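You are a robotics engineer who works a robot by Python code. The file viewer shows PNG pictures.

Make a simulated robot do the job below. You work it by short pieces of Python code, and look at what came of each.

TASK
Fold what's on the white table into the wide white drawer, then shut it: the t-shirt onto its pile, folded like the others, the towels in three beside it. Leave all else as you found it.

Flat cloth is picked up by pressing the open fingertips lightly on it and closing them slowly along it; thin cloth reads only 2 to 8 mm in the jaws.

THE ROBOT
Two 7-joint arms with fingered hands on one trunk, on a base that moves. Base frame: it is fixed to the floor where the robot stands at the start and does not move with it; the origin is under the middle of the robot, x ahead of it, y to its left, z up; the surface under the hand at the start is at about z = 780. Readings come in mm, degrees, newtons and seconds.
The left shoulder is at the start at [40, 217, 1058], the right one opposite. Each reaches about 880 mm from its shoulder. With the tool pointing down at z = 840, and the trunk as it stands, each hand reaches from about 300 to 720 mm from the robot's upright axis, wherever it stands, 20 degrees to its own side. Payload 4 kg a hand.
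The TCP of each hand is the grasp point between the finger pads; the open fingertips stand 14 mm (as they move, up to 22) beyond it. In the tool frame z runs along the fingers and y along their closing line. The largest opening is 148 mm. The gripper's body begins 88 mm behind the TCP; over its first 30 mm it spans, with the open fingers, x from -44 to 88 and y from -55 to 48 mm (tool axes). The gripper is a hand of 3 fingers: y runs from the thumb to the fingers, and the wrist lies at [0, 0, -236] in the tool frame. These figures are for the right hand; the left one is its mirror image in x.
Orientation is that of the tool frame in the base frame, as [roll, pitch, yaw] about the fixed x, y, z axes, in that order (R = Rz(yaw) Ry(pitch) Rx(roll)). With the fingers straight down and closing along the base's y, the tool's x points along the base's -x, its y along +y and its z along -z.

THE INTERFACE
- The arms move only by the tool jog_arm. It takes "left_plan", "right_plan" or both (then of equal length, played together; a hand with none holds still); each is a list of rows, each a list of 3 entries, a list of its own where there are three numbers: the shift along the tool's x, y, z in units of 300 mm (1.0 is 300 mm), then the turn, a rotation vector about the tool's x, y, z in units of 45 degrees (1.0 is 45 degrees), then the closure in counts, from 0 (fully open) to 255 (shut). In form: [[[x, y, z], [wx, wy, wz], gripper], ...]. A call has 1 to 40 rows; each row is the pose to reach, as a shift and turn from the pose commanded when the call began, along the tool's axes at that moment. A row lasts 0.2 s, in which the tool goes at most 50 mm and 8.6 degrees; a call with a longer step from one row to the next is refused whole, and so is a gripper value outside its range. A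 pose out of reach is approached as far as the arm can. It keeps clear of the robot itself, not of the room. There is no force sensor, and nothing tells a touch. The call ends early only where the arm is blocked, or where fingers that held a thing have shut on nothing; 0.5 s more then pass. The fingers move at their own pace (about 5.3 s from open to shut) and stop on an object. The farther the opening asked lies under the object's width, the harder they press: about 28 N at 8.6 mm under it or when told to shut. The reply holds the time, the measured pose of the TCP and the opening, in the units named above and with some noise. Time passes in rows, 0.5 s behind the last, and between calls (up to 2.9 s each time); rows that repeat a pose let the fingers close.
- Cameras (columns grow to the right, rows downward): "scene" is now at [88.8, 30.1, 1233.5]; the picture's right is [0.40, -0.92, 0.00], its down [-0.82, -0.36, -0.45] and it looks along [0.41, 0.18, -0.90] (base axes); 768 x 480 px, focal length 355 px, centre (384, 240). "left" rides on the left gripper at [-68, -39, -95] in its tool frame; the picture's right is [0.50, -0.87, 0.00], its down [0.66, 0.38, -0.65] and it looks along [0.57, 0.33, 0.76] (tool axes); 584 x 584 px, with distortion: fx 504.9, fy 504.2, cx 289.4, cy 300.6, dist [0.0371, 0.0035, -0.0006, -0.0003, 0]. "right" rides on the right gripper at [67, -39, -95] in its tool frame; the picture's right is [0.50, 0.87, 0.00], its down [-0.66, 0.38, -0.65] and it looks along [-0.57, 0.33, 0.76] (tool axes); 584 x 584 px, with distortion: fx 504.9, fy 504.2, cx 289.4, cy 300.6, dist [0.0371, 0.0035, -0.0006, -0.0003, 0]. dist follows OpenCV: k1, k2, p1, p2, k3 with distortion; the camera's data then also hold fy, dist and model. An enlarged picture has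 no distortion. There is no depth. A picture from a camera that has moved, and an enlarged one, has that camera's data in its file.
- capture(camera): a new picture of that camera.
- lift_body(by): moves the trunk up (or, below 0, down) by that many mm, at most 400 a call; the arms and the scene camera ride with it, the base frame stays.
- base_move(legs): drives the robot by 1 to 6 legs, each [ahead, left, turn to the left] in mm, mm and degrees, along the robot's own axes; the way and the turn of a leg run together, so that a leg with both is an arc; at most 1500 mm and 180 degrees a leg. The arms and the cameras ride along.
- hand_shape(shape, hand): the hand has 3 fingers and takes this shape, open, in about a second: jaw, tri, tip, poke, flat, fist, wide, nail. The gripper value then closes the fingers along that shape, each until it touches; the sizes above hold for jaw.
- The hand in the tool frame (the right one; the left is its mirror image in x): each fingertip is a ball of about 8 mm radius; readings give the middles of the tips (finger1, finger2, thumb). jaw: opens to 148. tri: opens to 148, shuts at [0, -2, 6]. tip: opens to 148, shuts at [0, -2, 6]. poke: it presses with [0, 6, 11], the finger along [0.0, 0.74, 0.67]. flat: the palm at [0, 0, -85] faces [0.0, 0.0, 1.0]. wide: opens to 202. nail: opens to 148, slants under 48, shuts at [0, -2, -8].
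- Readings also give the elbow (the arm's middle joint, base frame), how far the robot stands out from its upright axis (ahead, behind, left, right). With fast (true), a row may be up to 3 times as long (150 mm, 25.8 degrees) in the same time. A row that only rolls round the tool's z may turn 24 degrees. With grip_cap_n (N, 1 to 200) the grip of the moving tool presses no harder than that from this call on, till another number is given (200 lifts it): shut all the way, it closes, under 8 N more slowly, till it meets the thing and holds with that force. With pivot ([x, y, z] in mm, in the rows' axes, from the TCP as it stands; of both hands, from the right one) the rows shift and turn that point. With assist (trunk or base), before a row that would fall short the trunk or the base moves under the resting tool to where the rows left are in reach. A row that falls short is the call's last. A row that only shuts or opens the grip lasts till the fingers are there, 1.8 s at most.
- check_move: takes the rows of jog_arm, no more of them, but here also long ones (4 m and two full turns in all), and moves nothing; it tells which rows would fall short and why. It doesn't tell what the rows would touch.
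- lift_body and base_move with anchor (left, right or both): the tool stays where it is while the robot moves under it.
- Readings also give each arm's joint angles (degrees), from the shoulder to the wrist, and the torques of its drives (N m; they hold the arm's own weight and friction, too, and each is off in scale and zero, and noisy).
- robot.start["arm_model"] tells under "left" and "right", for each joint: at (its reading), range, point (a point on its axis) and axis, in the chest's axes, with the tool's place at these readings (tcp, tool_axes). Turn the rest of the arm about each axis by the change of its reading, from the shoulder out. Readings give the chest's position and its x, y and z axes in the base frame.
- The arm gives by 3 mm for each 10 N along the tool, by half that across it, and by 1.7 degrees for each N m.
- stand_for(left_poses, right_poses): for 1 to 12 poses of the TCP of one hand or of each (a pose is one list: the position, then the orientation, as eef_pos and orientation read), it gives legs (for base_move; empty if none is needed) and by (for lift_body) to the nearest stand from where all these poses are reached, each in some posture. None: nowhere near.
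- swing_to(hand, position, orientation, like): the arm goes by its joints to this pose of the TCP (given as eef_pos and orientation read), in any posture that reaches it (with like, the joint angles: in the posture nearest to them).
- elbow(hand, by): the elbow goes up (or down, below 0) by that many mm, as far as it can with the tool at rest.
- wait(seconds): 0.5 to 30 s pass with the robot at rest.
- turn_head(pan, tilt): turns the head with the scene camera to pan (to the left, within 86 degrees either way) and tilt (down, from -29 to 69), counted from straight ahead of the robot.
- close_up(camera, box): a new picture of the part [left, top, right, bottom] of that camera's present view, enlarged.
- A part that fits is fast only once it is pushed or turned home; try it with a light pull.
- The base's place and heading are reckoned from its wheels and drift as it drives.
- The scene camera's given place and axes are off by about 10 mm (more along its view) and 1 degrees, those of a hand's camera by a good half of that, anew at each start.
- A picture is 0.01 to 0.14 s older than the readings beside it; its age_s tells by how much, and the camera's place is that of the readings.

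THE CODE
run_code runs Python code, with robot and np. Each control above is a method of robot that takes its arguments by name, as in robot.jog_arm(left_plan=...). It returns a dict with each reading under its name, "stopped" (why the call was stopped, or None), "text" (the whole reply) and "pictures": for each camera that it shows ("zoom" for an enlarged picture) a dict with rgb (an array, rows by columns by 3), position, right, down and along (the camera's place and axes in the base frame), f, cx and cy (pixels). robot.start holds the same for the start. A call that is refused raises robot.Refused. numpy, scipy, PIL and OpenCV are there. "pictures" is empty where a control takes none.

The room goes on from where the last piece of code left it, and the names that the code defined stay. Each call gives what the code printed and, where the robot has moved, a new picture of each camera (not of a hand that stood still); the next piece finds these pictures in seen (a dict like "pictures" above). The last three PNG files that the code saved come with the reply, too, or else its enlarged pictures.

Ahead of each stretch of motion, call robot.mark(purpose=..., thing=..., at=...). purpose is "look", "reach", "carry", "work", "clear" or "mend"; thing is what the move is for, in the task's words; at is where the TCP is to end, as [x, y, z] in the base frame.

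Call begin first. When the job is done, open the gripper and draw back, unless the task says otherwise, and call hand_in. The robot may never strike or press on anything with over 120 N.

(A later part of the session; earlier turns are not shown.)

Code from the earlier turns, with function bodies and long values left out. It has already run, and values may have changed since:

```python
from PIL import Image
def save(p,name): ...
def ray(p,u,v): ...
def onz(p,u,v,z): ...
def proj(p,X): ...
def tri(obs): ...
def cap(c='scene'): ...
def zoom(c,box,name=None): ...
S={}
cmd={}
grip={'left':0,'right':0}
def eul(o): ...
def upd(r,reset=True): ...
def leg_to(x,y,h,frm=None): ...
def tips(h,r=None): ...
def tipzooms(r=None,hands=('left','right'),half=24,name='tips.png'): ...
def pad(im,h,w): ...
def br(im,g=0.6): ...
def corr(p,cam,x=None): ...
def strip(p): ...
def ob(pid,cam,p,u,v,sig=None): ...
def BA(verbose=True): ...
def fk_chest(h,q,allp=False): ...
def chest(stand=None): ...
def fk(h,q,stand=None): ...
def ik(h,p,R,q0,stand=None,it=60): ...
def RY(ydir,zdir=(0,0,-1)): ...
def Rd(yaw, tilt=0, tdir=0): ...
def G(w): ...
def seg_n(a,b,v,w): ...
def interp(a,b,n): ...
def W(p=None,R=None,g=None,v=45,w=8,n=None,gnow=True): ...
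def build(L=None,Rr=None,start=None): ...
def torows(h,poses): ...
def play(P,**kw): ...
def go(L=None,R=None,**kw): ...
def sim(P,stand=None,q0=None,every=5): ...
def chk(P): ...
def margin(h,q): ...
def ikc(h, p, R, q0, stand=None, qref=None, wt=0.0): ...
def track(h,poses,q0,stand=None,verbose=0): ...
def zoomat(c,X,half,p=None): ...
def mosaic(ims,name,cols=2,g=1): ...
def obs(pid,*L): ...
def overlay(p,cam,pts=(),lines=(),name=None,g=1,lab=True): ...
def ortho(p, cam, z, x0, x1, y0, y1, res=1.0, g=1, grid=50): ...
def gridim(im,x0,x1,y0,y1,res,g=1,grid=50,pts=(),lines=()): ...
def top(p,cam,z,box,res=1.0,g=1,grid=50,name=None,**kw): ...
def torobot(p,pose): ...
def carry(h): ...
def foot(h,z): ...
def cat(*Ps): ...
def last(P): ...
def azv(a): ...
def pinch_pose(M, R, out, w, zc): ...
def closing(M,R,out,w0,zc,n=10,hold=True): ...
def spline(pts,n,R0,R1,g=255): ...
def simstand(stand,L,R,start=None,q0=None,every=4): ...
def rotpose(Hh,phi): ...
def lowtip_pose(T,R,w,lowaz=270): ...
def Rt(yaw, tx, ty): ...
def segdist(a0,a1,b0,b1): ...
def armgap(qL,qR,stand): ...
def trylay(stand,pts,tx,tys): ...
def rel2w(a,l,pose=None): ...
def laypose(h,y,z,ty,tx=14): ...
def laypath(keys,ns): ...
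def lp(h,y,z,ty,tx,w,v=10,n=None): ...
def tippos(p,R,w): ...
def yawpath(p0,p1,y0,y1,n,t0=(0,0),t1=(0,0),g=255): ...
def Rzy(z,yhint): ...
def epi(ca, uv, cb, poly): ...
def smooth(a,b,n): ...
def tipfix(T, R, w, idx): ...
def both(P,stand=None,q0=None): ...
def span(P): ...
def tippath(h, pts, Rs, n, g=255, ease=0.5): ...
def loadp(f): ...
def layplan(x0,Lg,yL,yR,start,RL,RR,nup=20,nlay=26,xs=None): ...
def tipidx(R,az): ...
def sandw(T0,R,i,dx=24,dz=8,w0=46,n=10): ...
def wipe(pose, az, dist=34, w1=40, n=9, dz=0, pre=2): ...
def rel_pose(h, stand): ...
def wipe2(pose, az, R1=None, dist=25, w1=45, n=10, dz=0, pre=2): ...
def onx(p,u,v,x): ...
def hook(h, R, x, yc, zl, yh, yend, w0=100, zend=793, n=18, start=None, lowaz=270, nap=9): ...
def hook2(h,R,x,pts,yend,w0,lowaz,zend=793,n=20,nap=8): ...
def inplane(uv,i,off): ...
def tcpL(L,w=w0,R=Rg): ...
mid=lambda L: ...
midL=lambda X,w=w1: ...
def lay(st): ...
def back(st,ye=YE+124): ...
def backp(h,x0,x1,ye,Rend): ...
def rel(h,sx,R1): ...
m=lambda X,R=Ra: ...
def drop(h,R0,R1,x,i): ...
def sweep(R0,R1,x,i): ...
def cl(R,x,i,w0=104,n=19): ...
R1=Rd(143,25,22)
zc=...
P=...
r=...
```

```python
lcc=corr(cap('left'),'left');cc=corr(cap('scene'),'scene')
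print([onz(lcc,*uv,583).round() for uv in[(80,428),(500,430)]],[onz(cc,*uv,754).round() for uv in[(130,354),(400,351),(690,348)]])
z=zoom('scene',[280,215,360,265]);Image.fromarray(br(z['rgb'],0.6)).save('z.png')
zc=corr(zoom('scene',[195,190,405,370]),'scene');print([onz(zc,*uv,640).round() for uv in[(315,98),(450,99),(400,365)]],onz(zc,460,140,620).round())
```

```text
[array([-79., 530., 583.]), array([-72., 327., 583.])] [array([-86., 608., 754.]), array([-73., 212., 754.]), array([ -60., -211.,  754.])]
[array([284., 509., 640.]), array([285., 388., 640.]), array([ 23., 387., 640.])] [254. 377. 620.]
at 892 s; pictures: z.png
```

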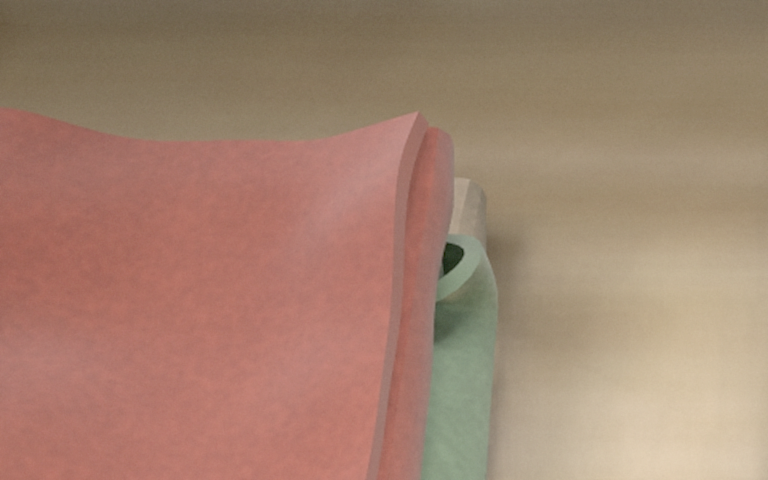

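```python
rc=cap('right');rcc=corr(rc,'right');print(proj(rcc,[262,378,625]),rcc['position'].round())
z=zoom('scene',[306,218,346,252]);z2=zoom('scene',[255,215,303,250])
mosaic([z,z2,rc],'z.png',g=0.6)
```

```text
[ 32.8 323.5] [  86. -177. 1074.]
cell 768 584
at 892 s; pictures: z.png
```

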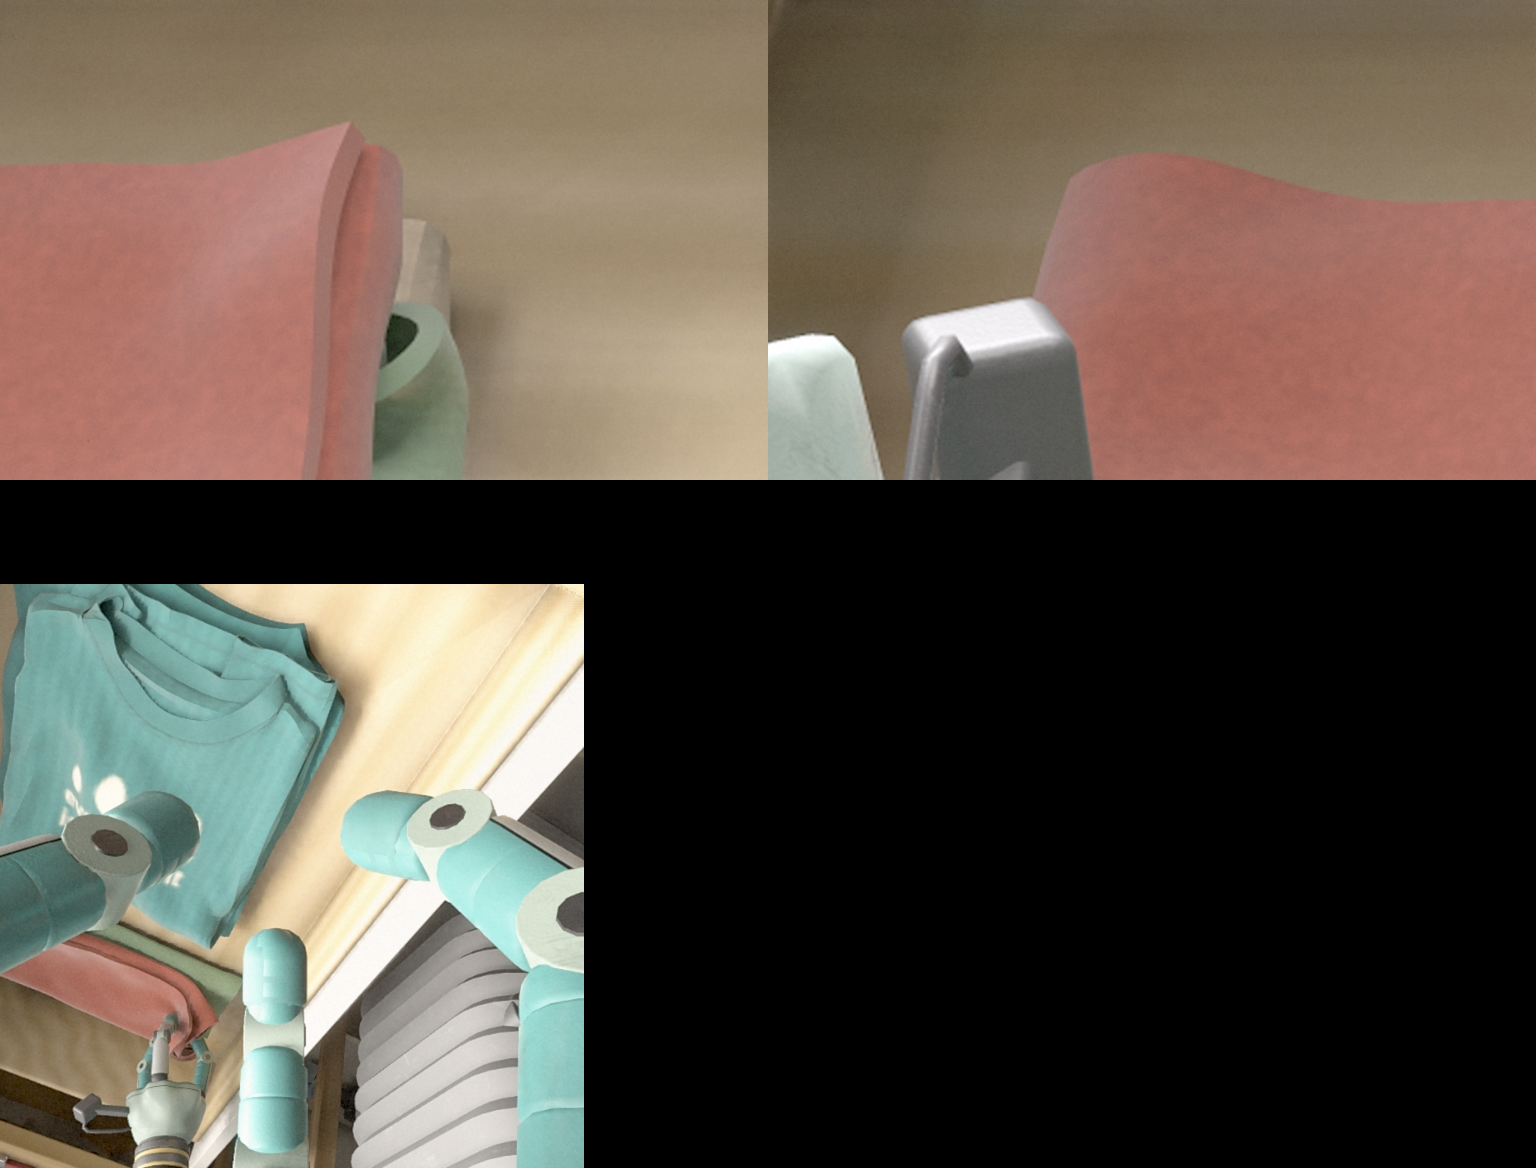

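```python
pose=(*cmd['left'],255)
rows=wipe2(pose,181,Rd(121,7,1),dist=10,w1=40,n=9,dz=-3)
print(tippos(*rows[-1][:2],40).round())
p,R,g=rows[-1]
rows+=[(p+np.array([-6,0,0.]),Rd(121,4,1),g),(p+np.array([-11,0,1.]),Rd(121,1,1),g)]
print(tippos(*rows[-1][:2],40).round())
P={'left':rows};both(P)
robot.mark(purpose='clear',thing='red towel',at=list(rows[-1][0].round()))
r=play(P,grip_cap_n=200);print(tips('left').round())
z=zoom('scene',[195,190,405,370],'z.png');zr=zoom('right',[90,350,270,530],'r.png')
```

```text
[[-13. 431. 654.]
 [ 29. 457. 659.]
 [ 29. 407. 659.]]
[[-25. 431. 658.]
 [ 17. 457. 659.]
 [ 18. 407. 659.]]
left err 0 margin 18 [86, 47, -113, 117, -129, 80, -6] | 
left: at [  2.6 432.2 664.2] err [-0.6  0.5 -0.5] 0.4deg width 39.2 q [95.0, 44.0, -127.0, 118.0, -124.0, 69.0, 2.0]
[[ 17. 457. 658.]
 [-27. 432. 658.]
 [ 17. 408. 659.]]
at 894 s; pictures: scene, left, z.png, r.png
```

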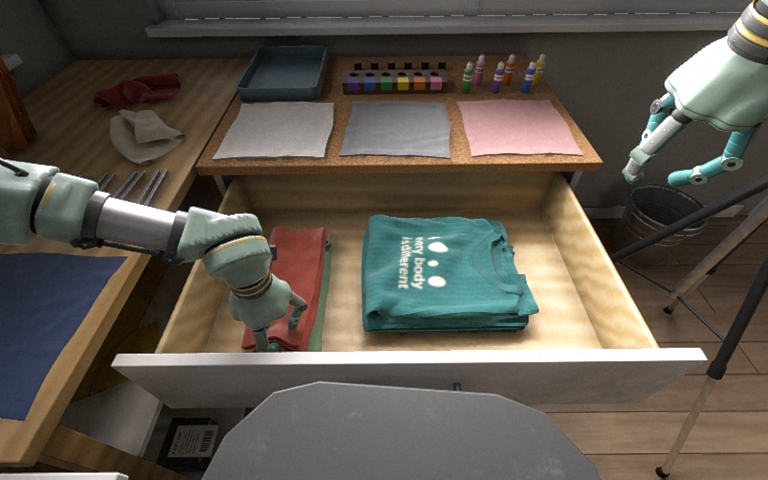

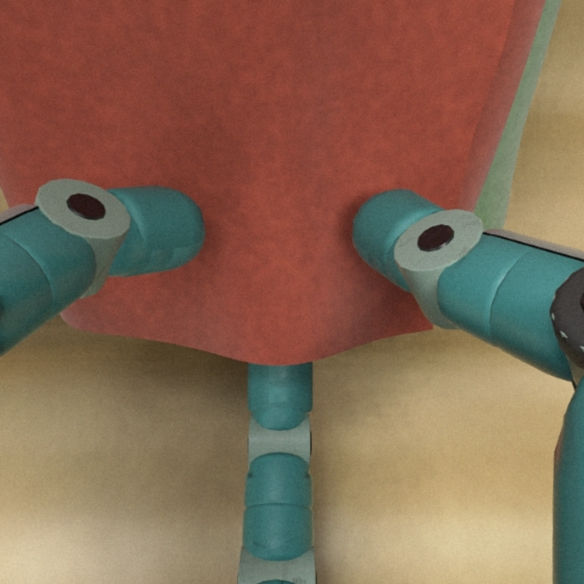

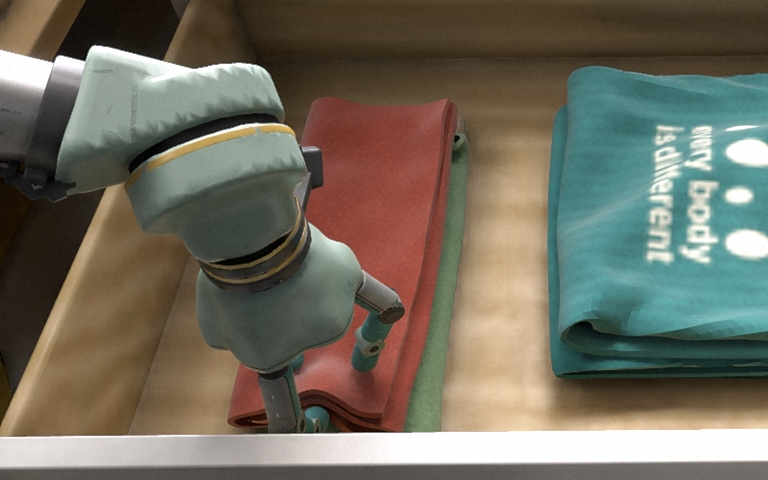

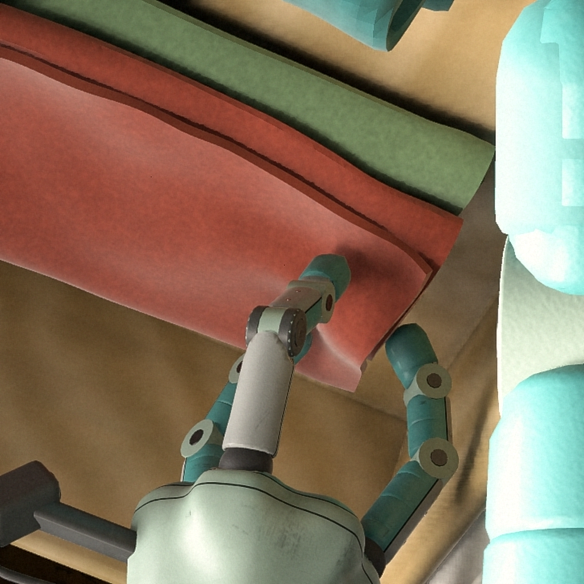

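```python
p,R=cmd['left']
rows=[(p+np.array(d,float),R,G(50)) for d in[(-2,0,1),(-4,0,3),(-5,0,8),(-5,0,20)]]
Rs_=Rd(78,27,352)
rows+=tippath(rows[-1],[(10,430,715),(70,410,745),(160,372,738),(222,352,708)],[(0.15,R),(1,Rs_)],16,g=G(44),ease=0.6)
for k in range(4,7): rows[k]=(rows[k][0],rows[k][1],G(50))
P={'left':rows};both(P);r=chk(P);print(tippos(*rows[-1][:2],44).round())
if 'every row' in r['text']:
    robot.mark(purpose='mend',thing='green towel',at=[270,360,645])
    r=play(P)
    z=zoom('scene',[195,190,405,370],'z.png');l=cap('left');Image.fromarray(br(l['rgb'],0.65)).save('l.png')
```

```text
left err 0 margin 25 [90, 30, -113, 89, -134, 63, -43] | 
every row is in reach
left fingertips at the last pose, as now bent (base frame): [[247.0, 361.0, 720.0], [203.0, 372.0, 697.0], [217.0, 325.0, 707.0]]
[[202. 372. 697.]
 [248. 362. 720.]
 [216. 322. 707.]]
left: at [219.1 352.6 713.1] err [-0.2  0.2 -0.2] 0.2deg width 43.3 q [97.0, 27.0, -126.0, 91.0, -128.0, 53.0, -34.0]
at 899 s; pictures: scene, left, z.png, l.png
```

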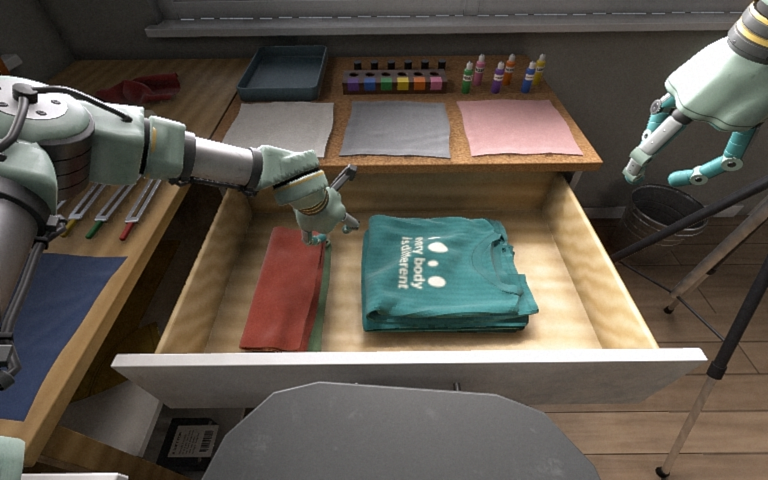

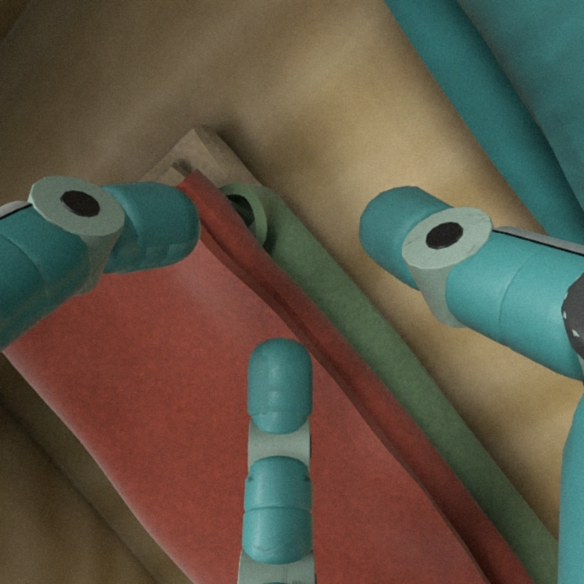

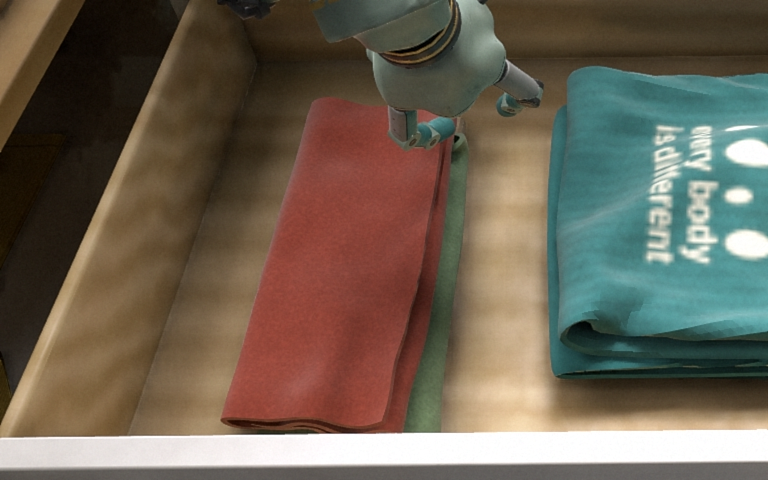

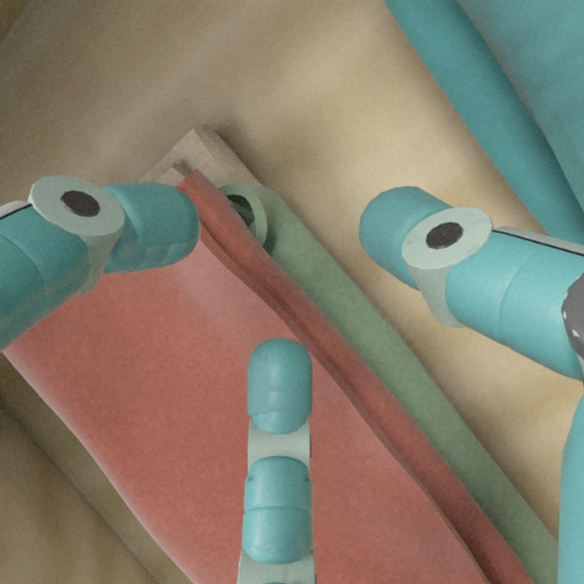

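```python
zl=zoom('left',[150,120,330,300]);zs=zoom('scene',[306,220,354,250]);zlc=corr(zl,'left');zsc=corr(zs,'scene')
mosaic([zs,zl],'z.png',g=0.55)
```

```text
cell 768 584
at 899 s; pictures: z.png
```

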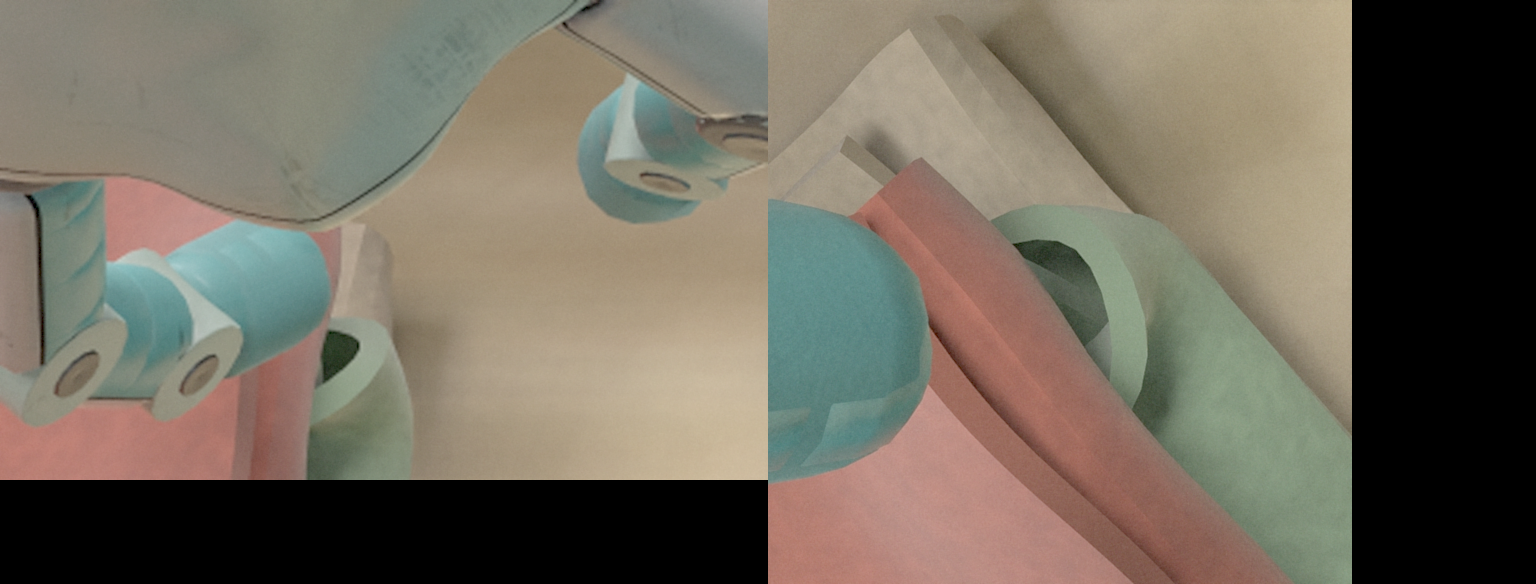

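```python
loopS=[(330,325),(360,327),(377,342),(365,370),(340,398),(312,415)]
for uv in[(245,228),(290,222),(330,250),(358,310),(362,370)]: print('loop',uv,*[np.round(a,1) for a in epi(zlc,uv,zsc,loopS)])
redS=[(340,232),(332,300),(318,370),(308,430),(306,480)]
for uv in[(152,158),(230,235),(330,370),(420,470),(510,575)]: print('red edge',uv,*[np.round(a,1) for a in epi(zlc,uv,zsc,redS)])
print('beige corner',tri([(zsc,362,226),(zlc,160,18)]))
print('green side',[onz(zlc,*uv,612).round() for uv in[(380,218),(584,430)]])
```

```text
loop (245, 228) [263.3 384.2 619.9] 12.5
loop (290, 222) [259.7 377.7 622.4] 0.5
loop (330, 250) [253.  373.8 627.5] 0.1
loop (358, 310) [245.1 376.  626.4] 0.7
loop (362, 370) [238.7 380.1 627.4] 0.2
red edge (152, 158) [276.4 385.8 627.6] 29.2
red edge (230, 235) [260.1 377.9 641.9] 0.6
red edge (330, 370) [240.  376.2 646.4] 0.5
red edge (420, 470) [224.1 378.1 637.2] 0.6
red edge (510, 575) [208.  373.1 647.1] 14.2
beige corner (array([295.4, 382.6, 605.3]), [1.2, 1.2])
green side [array([254., 371., 612.]), array([215., 365., 612.])]
at 899 s; pictures: none, as the robot has not moved
```

```python
Rk=Rd(172,40,47);wk=64;ik_=tipidx(Rk,232)
mk=lambda X: tipfix(X,Rk,wk,ik_)+Rk.apply([0,0,6])
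rows=tippath('left',[mk([205,352,690]),mk([212,356,650]),mk([220,365,631])],[(0.75,Rk),(1,Rk)],20,g=G(wk),ease=0.3)
st=[(226,370,628),(234,374,627.5),(243,376,627),(252,377,626),(261,378,625),(270,378,624),(277,377,623)]
rows2=[(tipfix(X,Rk,wk,ik_),Rk,G(wk)) for X in st]
P={'left':rows+rows2};both(P);r=chk(P)
print(max(np.degrees((a[1]*b[1].inv()).magnitude()) for a,b in zip(rows[:-1],rows[1:])))
for p,R,g in rows[::3]+[rows[-1],rows2[-1]]: print(tippos(p,R,wk).round().tolist(),'cam',(p+R.apply([-68,-39,-95])).round(),'body',(p+R.apply([0,0,-112])).round())
```

```text
left err 0 margin 15 [80, 6, -122, 46, -139, 78, 33] | 
every row is in reach
left fingertips at the last pose, as now bent (base frame): [[282.0, 428.0, 657.0], [282.0, 384.0, 630.0], [323.0, 395.0, 660.0]]
7.0772484361190156
[[194.0, 380.0, 694.0], [255.0, 372.0, 727.0], [217.0, 316.0, 709.0]] cam [229. 313. 830.] body [167. 361. 814.]
[[190.0, 384.0, 696.0], [249.0, 393.0, 733.0], [228.0, 328.0, 717.0]] cam [232. 335. 838.] body [161. 363. 816.]
[[190.0, 382.0, 693.0], [240.0, 411.0, 732.0], [241.0, 342.0, 720.0]] cam [233. 356. 840.] body [158. 359. 811.]
[[195.0, 371.0, 677.0], [228.0, 418.0, 718.0], [254.0, 353.0, 711.0]] cam [230. 370. 829.] body [162. 346. 795.]
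[[206.0, 359.0, 658.0], [217.0, 417.0, 696.0], [264.0, 365.0, 697.0]] cam [225. 378. 811.] body [172. 330. 774.]
[[214.0, 358.0, 643.0], [215.0, 418.0, 680.0], [269.0, 373.0, 684.0]] cam [224. 384. 796.] body [181. 328. 759.]
[[219.0, 363.0, 633.0], [219.0, 423.0, 670.0], [274.0, 379.0, 674.0]] cam [229. 389. 787.] body [185. 333. 750.]
[[220.0, 365.0, 631.0], [221.0, 425.0, 668.0], [275.0, 380.0, 672.0]] cam [230. 391. 784.] body [187. 335. 747.]
[[277.0, 377.0, 623.0], [278.0, 437.0, 660.0], [332.0, 392.0, 664.0]] cam [287. 403. 776.] body [244. 347. 739.]
at 899 s; pictures: scene
```

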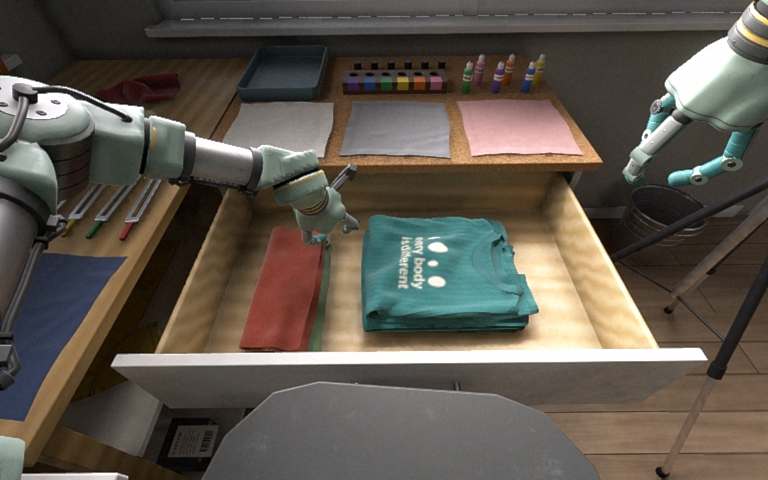

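```python
robot.mark(purpose='mend',thing='green towel',at=list(rows2[-1][0].round()))
r=play({'left':rows+rows2[:1]});print(tips('left').round())
l=cap('left');zs=zoom('scene',[290,205,386,265]);mosaic([zs,l],'z.png',g=0.6)
```

```text
left: at [241.9 392.  659. ] err [ 0.  -0.2  0.5] 0.3deg width 63.3 q [83.0, 12.0, -121.0, 69.0, -150.0, 90.0, 42.0]
[[227. 429. 665.]
 [226. 371. 630.]
 [279. 385. 668.]]
cell 768 584
at 904 s; pictures: scene, left, z.png
```

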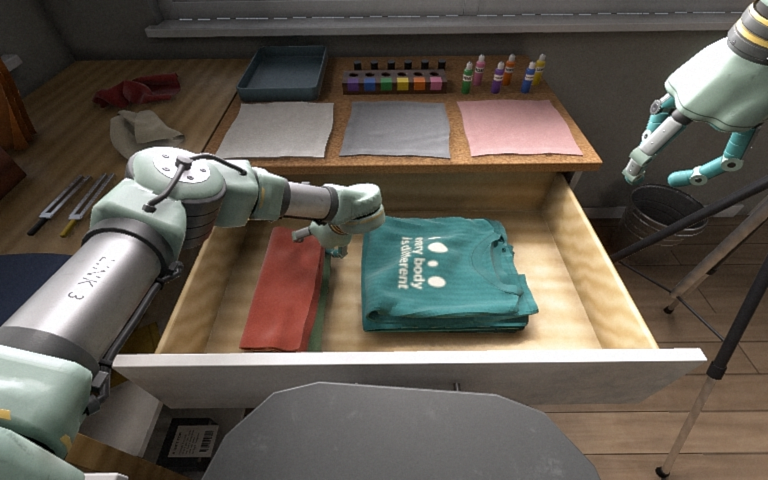

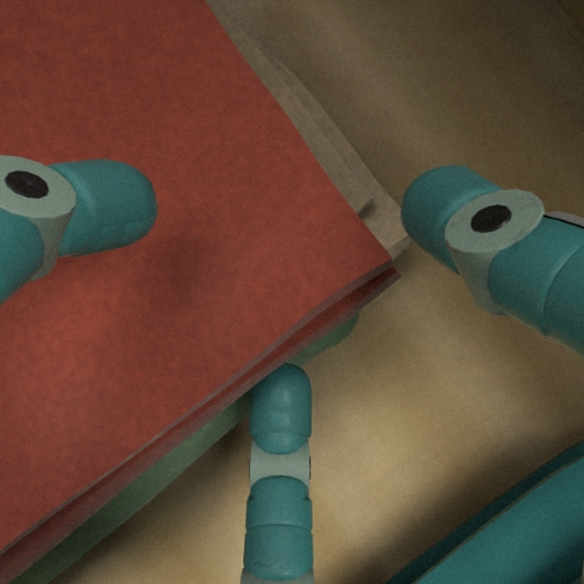

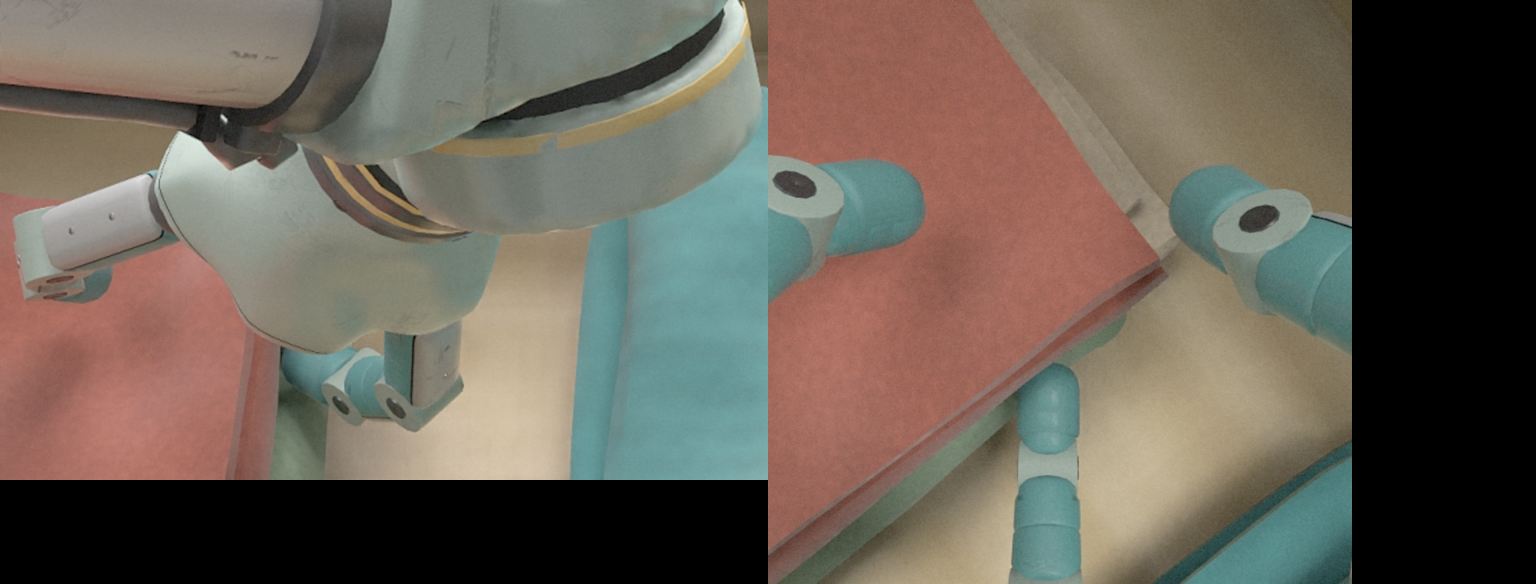

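```python
st=[(233,375,626),(241,379,625.5),(250,381,625),(259,382,624),(267,382,623),(274,381,622),(277,374,623),(274,363,628),(266,356,642)]
rows2=[(tipfix(X,Rk,wk,ik_),Rk,G(wk)) for X in st]
r=chk({'left':rows2})
if 'every row' in r['text']:
    robot.mark(purpose='mend',thing='green towel',at=list(rows2[-1][0].round()))
    r=play({'left':rows2});print(tips('left').round())
    l=cap('left');zs=zoom('scene',[270,200,366,260]);mosaic([zs,l],'z.png',g=0.6)
```

```text
every row is in reach
left fingertips at the last pose, as now bent (base frame): [[267.0, 416.0, 679.0], [266.0, 357.0, 643.0], [320.0, 372.0, 682.0]]
left: at [281.6 378.6 672. ] err [-0.3  0.4 -0.5] 0.2deg width 63.3 q [82.0, 7.0, -118.0, 54.0, -146.0, 86.0, 33.0]
[[267. 416. 678.]
 [266. 357. 642.]
 [319. 371. 681.]]
cell 768 584
at 906 s; pictures: scene, left, z.png
```

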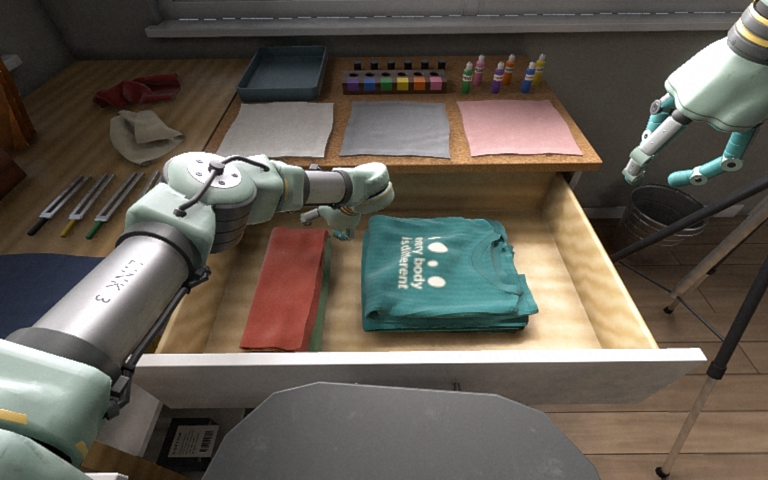

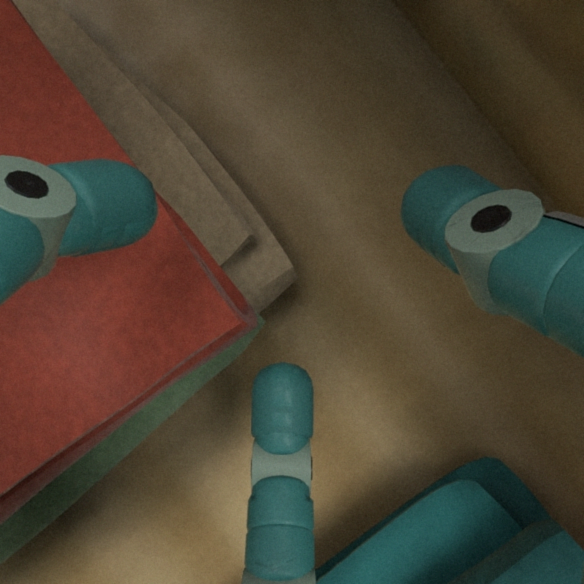

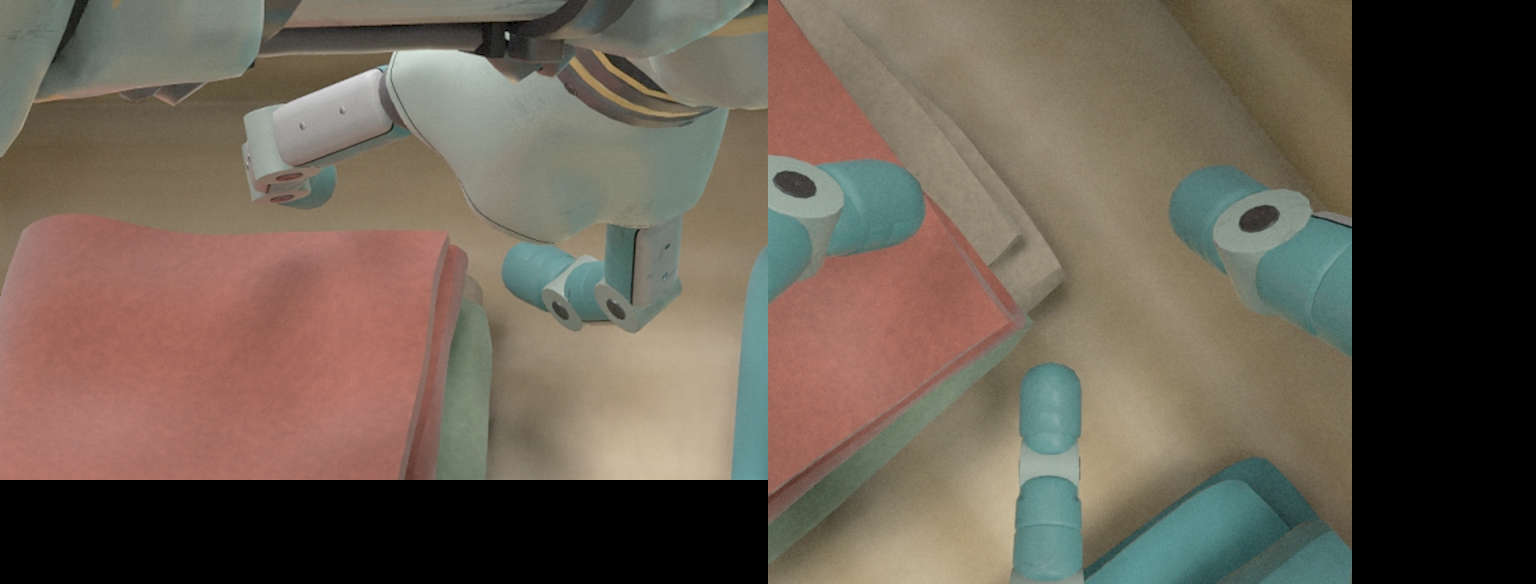

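```python
Rv=Rd(122,0,0);wv=60;iv=tipidx(Rv,182)
hov=tipfix([-110,222,790],Rv,wv,iv)
P={'left':tippath('left',[(255,372,715),(160,335,785),(30,265,812),hov+Rv.apply([0,0,6])],[(0.12,cmd['left'][1]),(1,Rv)],20,g=G(wv),ease=0.7)}
both(P);r=chk(P);print(max(np.degrees((a[1]*b[1].inv()).magnitude()) for a,b in zip(P['left'][:-1],P['left'][1:])))
if 'every row' in r['text']:
    robot.mark(purpose='reach',thing='wide white drawer',at=[-70,222,745])
    r=play(P);print(tips('left').round())
    c=cap('scene');z=zoom('scene',[200,170,560,395],'z.png')
```

```text
left err 0 margin 20 [99, 16, -103, 124, -116, 91, 24] | 
every row is in reach
left fingertips at the last pose, as now bent (base frame): [[-52.0, 259.0, 790.0], [-112.0, 222.0, 790.0], [-51.0, 191.0, 790.0]]
5.010786951457587
left: at [-71.7 223.2 795.6] err [-0.2 -0.1 -0.4] 0.1deg width 59.9 q [97.0, 16.0, -100.0, 124.0, -118.0, 95.0, 24.0]
[[ -55.  257.  789.]
 [-109.  223.  789.]
 [ -51.  191.  790.]]
at 911 s; pictures: scene, left, z.png
```

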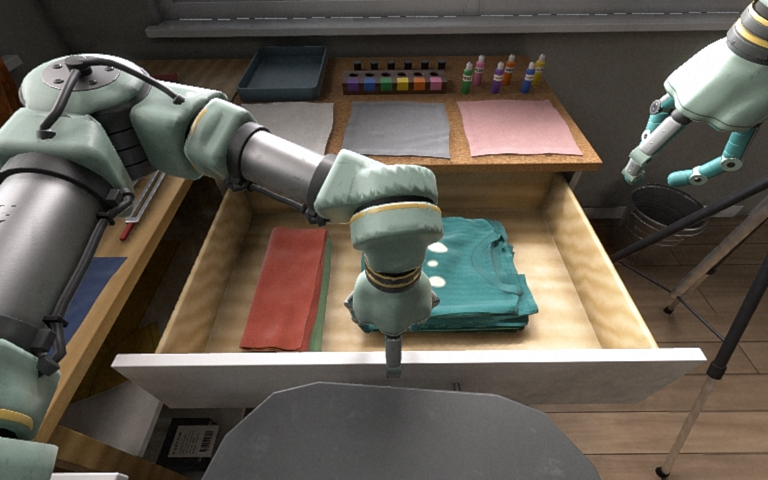

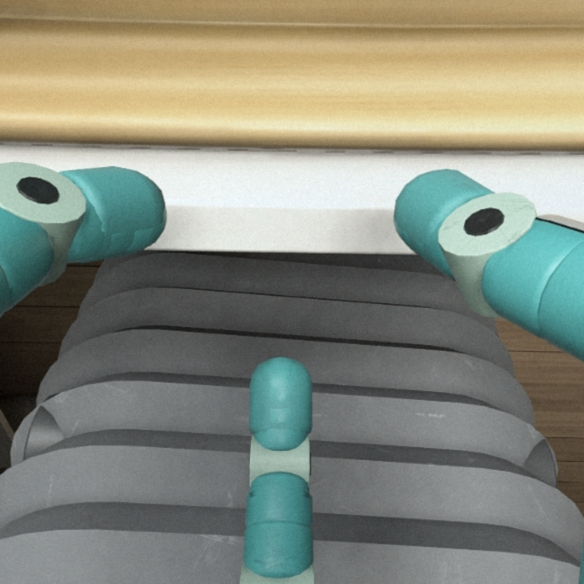

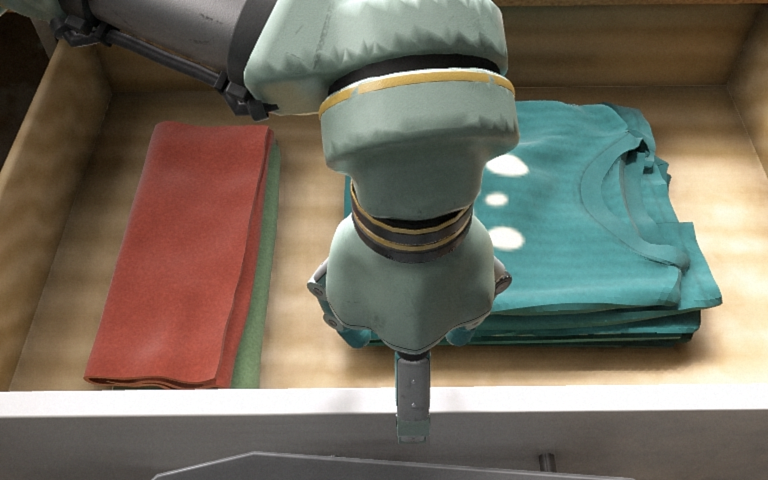

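```python
lcc=corr(cap('left'),'left');cc=corr(cap('scene'),'scene')
print('inner',[onz(lcc,*uv,754).round(1) for uv in[(170,206),(390,210)]],'outer',[onz(lcc,*uv,754).round(1) for uv in[(150,250),(400,254)]])
zc=corr(z,'scene');print('scene outer',[onz(zc,*uv,754).round() for uv in[(20,415),(380,412),(760,408)]],'inner',[onz(zc,*uv,754).round() for uv in[(20,392),(380,388),(760,385)]])
z2=zoom('scene',[440,130,620,242]);z2c=corr(z2,'scene');top(z2,'scene',780,(300,460,-260,100),0.6,g=0.8,grid=20,name='t.png')
z3=zoom('scene',[420,205,560,345],'z3.png')
```

```text
inner [array([-72.4, 259. , 754. ]), array([-70.2, 191.4, 754. ])] outer [array([-89.3, 267.3, 754. ]), array([-86.4, 185.2, 754. ])]
scene outer [array([-99., 486., 754.]), array([-91., 243., 754.]), array([-83., -12., 754.])] inner [array([-83., 492., 754.]), array([-74., 244., 754.]), array([-67., -17., 754.])]
at 911 s; pictures: t.png, z3.png
```

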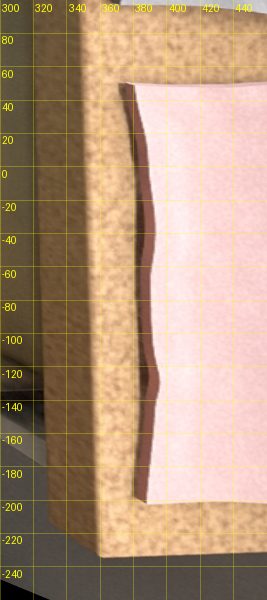

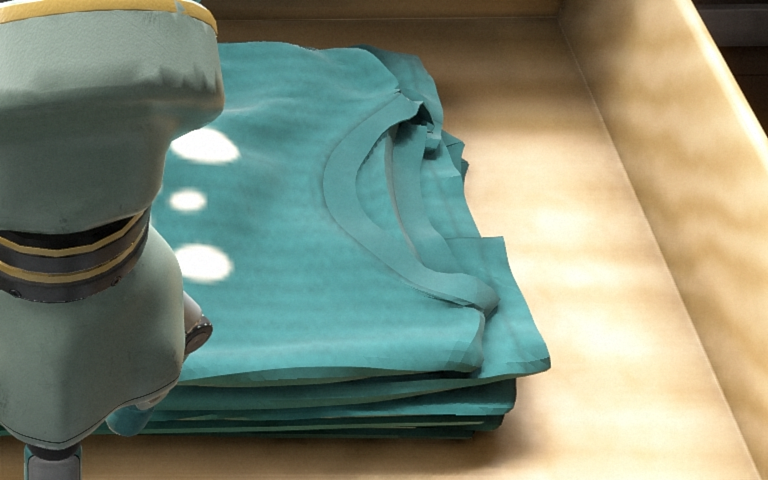

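```python
az=np.radians(1.9);ZT=734
def pushpose(x):
    th=np.interp(x,[-100,-85,0,120,230,400],[0,0,24,46,62,62]);w=np.interp(x,[-100,0,200,400],[60,62,90,90])
    R=Rd(122,th,2);return (tipfix([x,222+(x+97)*np.tan(az),ZT],R,w,iv),R,G(w))
rows=[(tipfix([x,222,z],Rv,wv,iv),Rv,G(wv)) for x,z in[(-109,778),(-108,760),(-106,744),(-103,736)]]
xs=[-99,-94,-86,-75,-61]+list(np.linspace(-44,280,19))+[295,307,317,325,331,336,339]
rows+=[pushpose(x) for x in xs]
P={'left':rows};both(P);r=chk(P);print(len(rows),tippos(*rows[-1][:2],90).round())
print(max(np.degrees((a[1]*b[1].inv()).magnitude()) for a,b in zip(rows[:-1],rows[1:])),max(np.linalg.norm(a[0]-b[0]) for a,b in zip(rows[:-1],rows[1:])))
if 'every row' in r['text']:
    robot.mark(purpose='work',thing='wide white drawer',at=list(rows[-1][0].round()))
    k=4+5+10
    r=play({'left':rows[:k]});print(tips('left').round(),S['left_width'])
```

```text
left err 10 margin 0 [93, 2, -133, 64, -162, 56, 40] | 
left hand would fall short: row 25, 26 (row 25: joint 3, 5 at its end (1 is at the shoulder); short by 15.0 mm and 3.0 degrees; another posture of the arm reaches the last pose; with assist the robot looks for a place from which the rows are in reach)
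left fingertips at the last pose, as now bent (base frame): [[372.0, 271.0, 798.0], [346.0, 237.0, 748.0], [374.0, 205.0, 798.0]]
35 [[339. 236. 734.]
 [375. 284. 805.]
 [378. 191. 805.]]
5.08235294117648 18.027756377319946
at 911 s; pictures: scene
```

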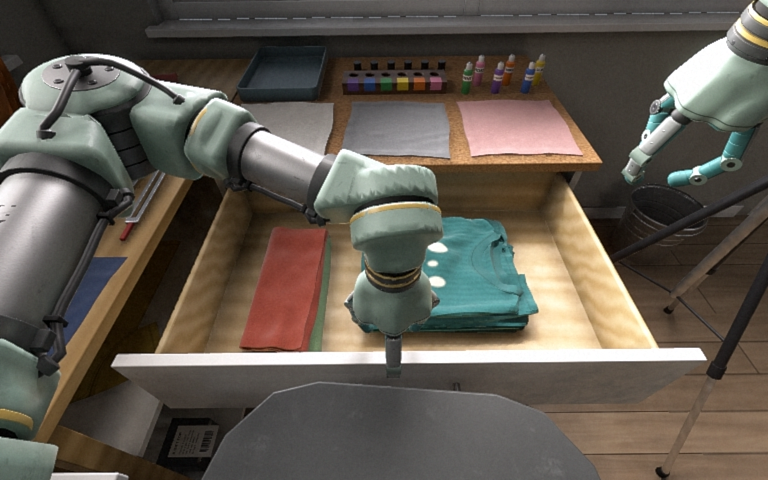

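```python
def mk_push(the,td,we):
    def pp(x):
        th=np.interp(x,[-100,-85,0,140,310,400],[0,0,18,38,the,the]);w=np.interp(x,[-100,0,240,400],[60,62,we,we]);t=np.interp(x,[-85,200],[2,td])
        R=Rd(120+t,th,t);return (tipfix([x,222+(x+97)*np.tan(az),ZT],R,w,iv),R,G(w))
    return pp
down=rows[:4]
for the,td,we in[(55,2,100),(55,-15,100),(55,-25,100),(60,-25,96),(50,-15,110)]:
    pp=mk_push(the,td,we);rr=down+[pp(x) for x in xs];print(the,td,we,end=' ');both({'left':rr});print('   ',tippos(*rr[-1][:2],we).round().tolist())
```

```text
55 2 100 left err 0 margin 11 [92, 3, -126, 57, -148, 53, 23] | 
    [[339.0, 236.0, 734.0], [388.0, 289.0, 806.0], [391.0, 188.0, 806.0]]
55 -15 100 left err 0 margin 7 [90, 10, -120, 61, -148, 37, 13] | 
    [[339.0, 236.0, 734.0], [401.0, 272.0, 806.0], [375.0, 175.0, 806.0]]
55 -25 100 left err 0 margin 14 [88, 14, -113, 60, -138, 27, -4] | 
    [[339.0, 236.0, 734.0], [406.0, 261.0, 806.0], [363.0, 169.0, 806.0]]
60 -25 96 left err 0 margin 0 [77, 18, -94, 65, -156, 34, -10] | 
    [[339.0, 236.0, 734.0], [398.0, 263.0, 807.0], [357.0, 174.0, 807.0]]
50 -15 110 left err 0 margin 16 [89, 9, -114, 54, -132, 38, -7] | 
    [[339.0, 236.0, 734.0], [412.0, 274.0, 807.0], [384.0, 167.0, 807.0]]
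at 911 s; pictures: none, as the robot has not moved
```

```python
pp=mk_push(54,2,104);rows=down+[pp(x) for x in xs]
P={'left':rows};both(P);r=chk(P)
if 'every row' in r['text']:
    robot.mark(purpose='work',thing='wide white drawer',at=list(rows[-1][0].round()))
    k=4+5+12
    r=play({'left':rows[:k]});print(tips('left').round(),S['left_width'],'cmd tip',xs[k-5])
    z=zoom('scene',[180,130,600,392],'z.png')
```

```text
left err 0 margin 13 [92, 3, -124, 56, -146, 52, 20] | 
every row is in reach
left fingertips at the last pose, as now bent (base frame): [[384.0, 271.0, 798.0], [352.0, 237.0, 752.0], [387.0, 206.0, 799.0]]
left: at [187.1 232.  769. ] err [-4.1  0.4 -3.2] 1.1deg width 88.8 q [96.0, 14.0, -116.0, 99.0, -153.0, 83.0, 21.0]
[[210. 278. 781.]
 [149. 230. 731.]
 [213. 187. 780.]] 88.8 cmd tip 154.0
at 916 s; pictures: scene, left, z.png
```

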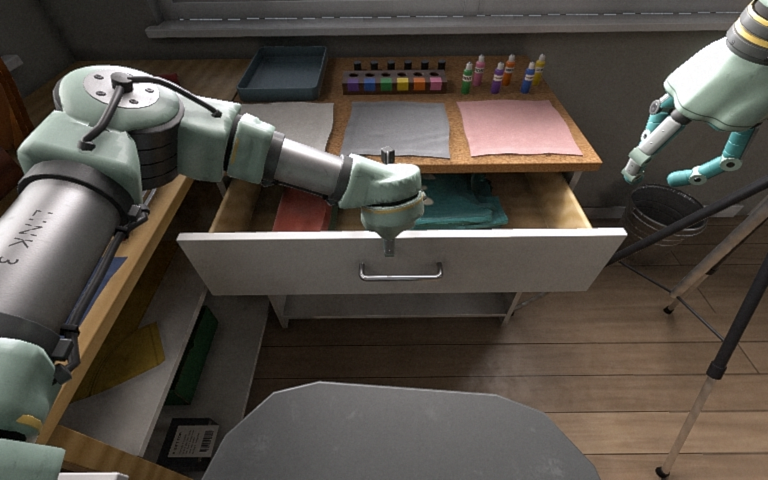

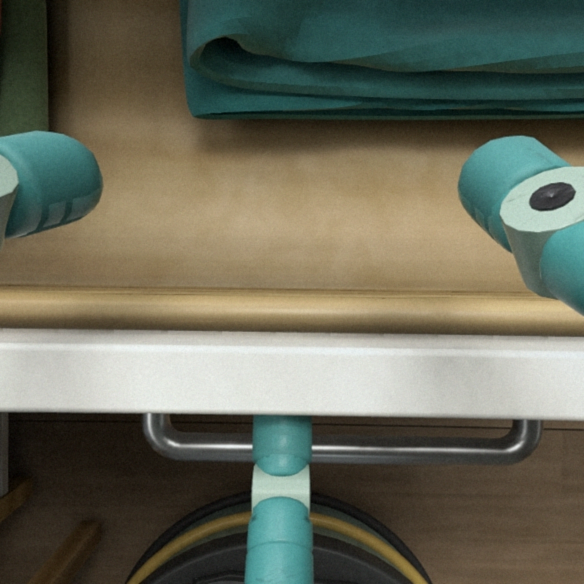

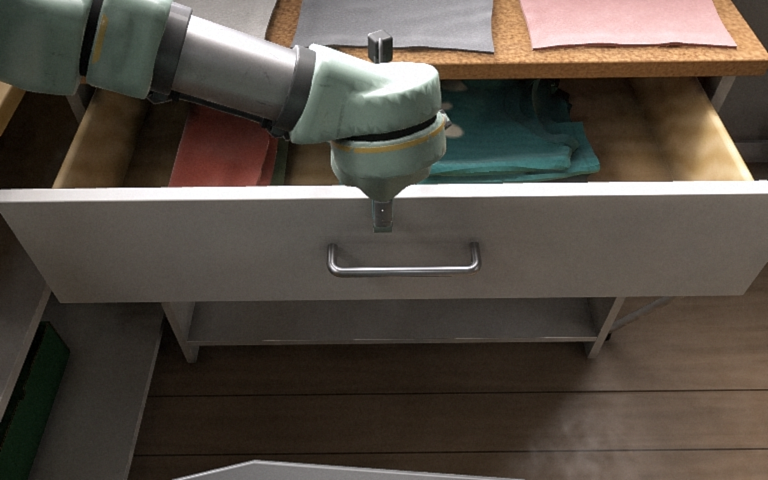

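```python
rest=[(p+np.array([0,0,min(3,0.5*i)]),R,g) for i,(p,R,g) in enumerate(rows[k:])]
r=play({'left':rest});print(tips('left').round(),S['left_width'])
z=zoom('scene',[190,110,610,270],'z.png');zc=corr(z,'scene')
```

```text
left: at [365.8 238.2 785.3] err [-3.9  0.7 -4.2] 1.4deg width 103.2 q [88.0, 6.0, -111.0, 58.0, -154.0, 60.0, 10.0]
[[386. 291. 806.]
 [336. 238. 735.]
 [391. 187. 805.]] 103.2
at 919 s; pictures: scene, left, z.png
```

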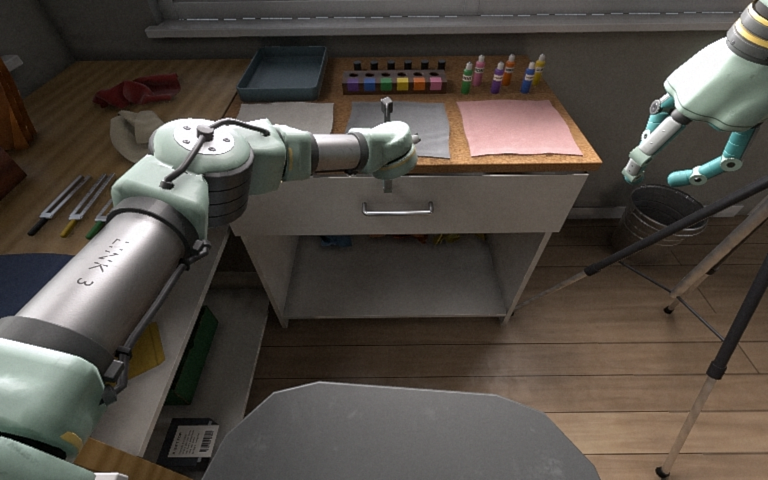

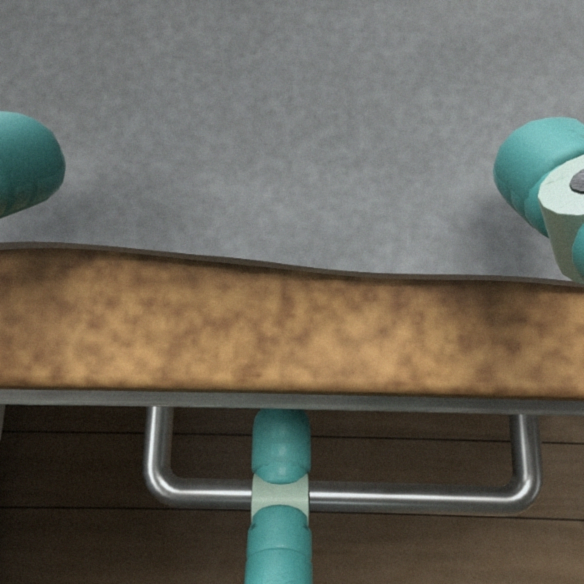

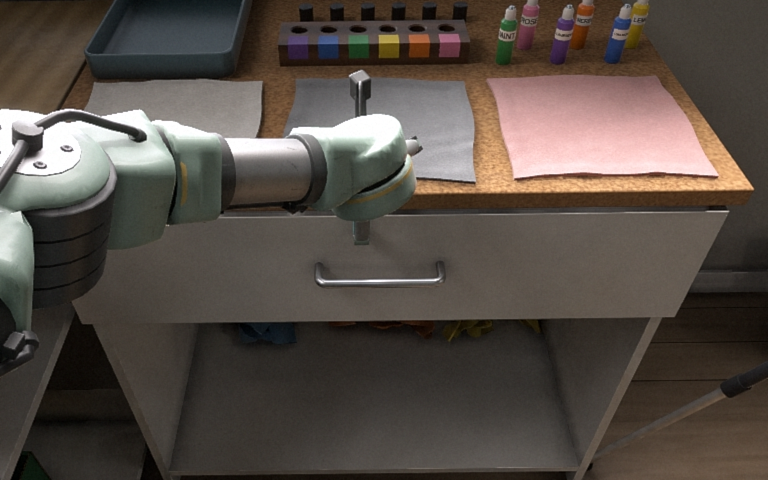

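```python
p,R=cmd['left'];g=grip['left'];u=azv(1.9)
def edge():
    l=cap('left');lc=corr(l,'left');col=l['rgb'][360:440,330:420].astype(float).mean(1)
    return l,lc
r=play({'left':[(p+u*d,R,g) for d in(3,6,8)]});print(tips('left').round(1),S['left_width'],S['left_joint torques'])
zl=zoom('left',[200,330,400,530],'z.png')
```

```text
left: at [373.6 238.  786.3] err [-4.1  0.2 -3.2] 1.4deg width 103.2 q [87.0, 5.0, -111.0, 54.0, -152.0, 59.0, 8.0]
[[393.8 290.5 806.7]
 [342.6 237.5 736.6]
 [398.7 187.1 806.3]] 103.2 [19.19, 0.51, 5.03, -6.05, -3.07, -0.84, -0.01]
at 920 s; pictures: scene, left, z.png
```

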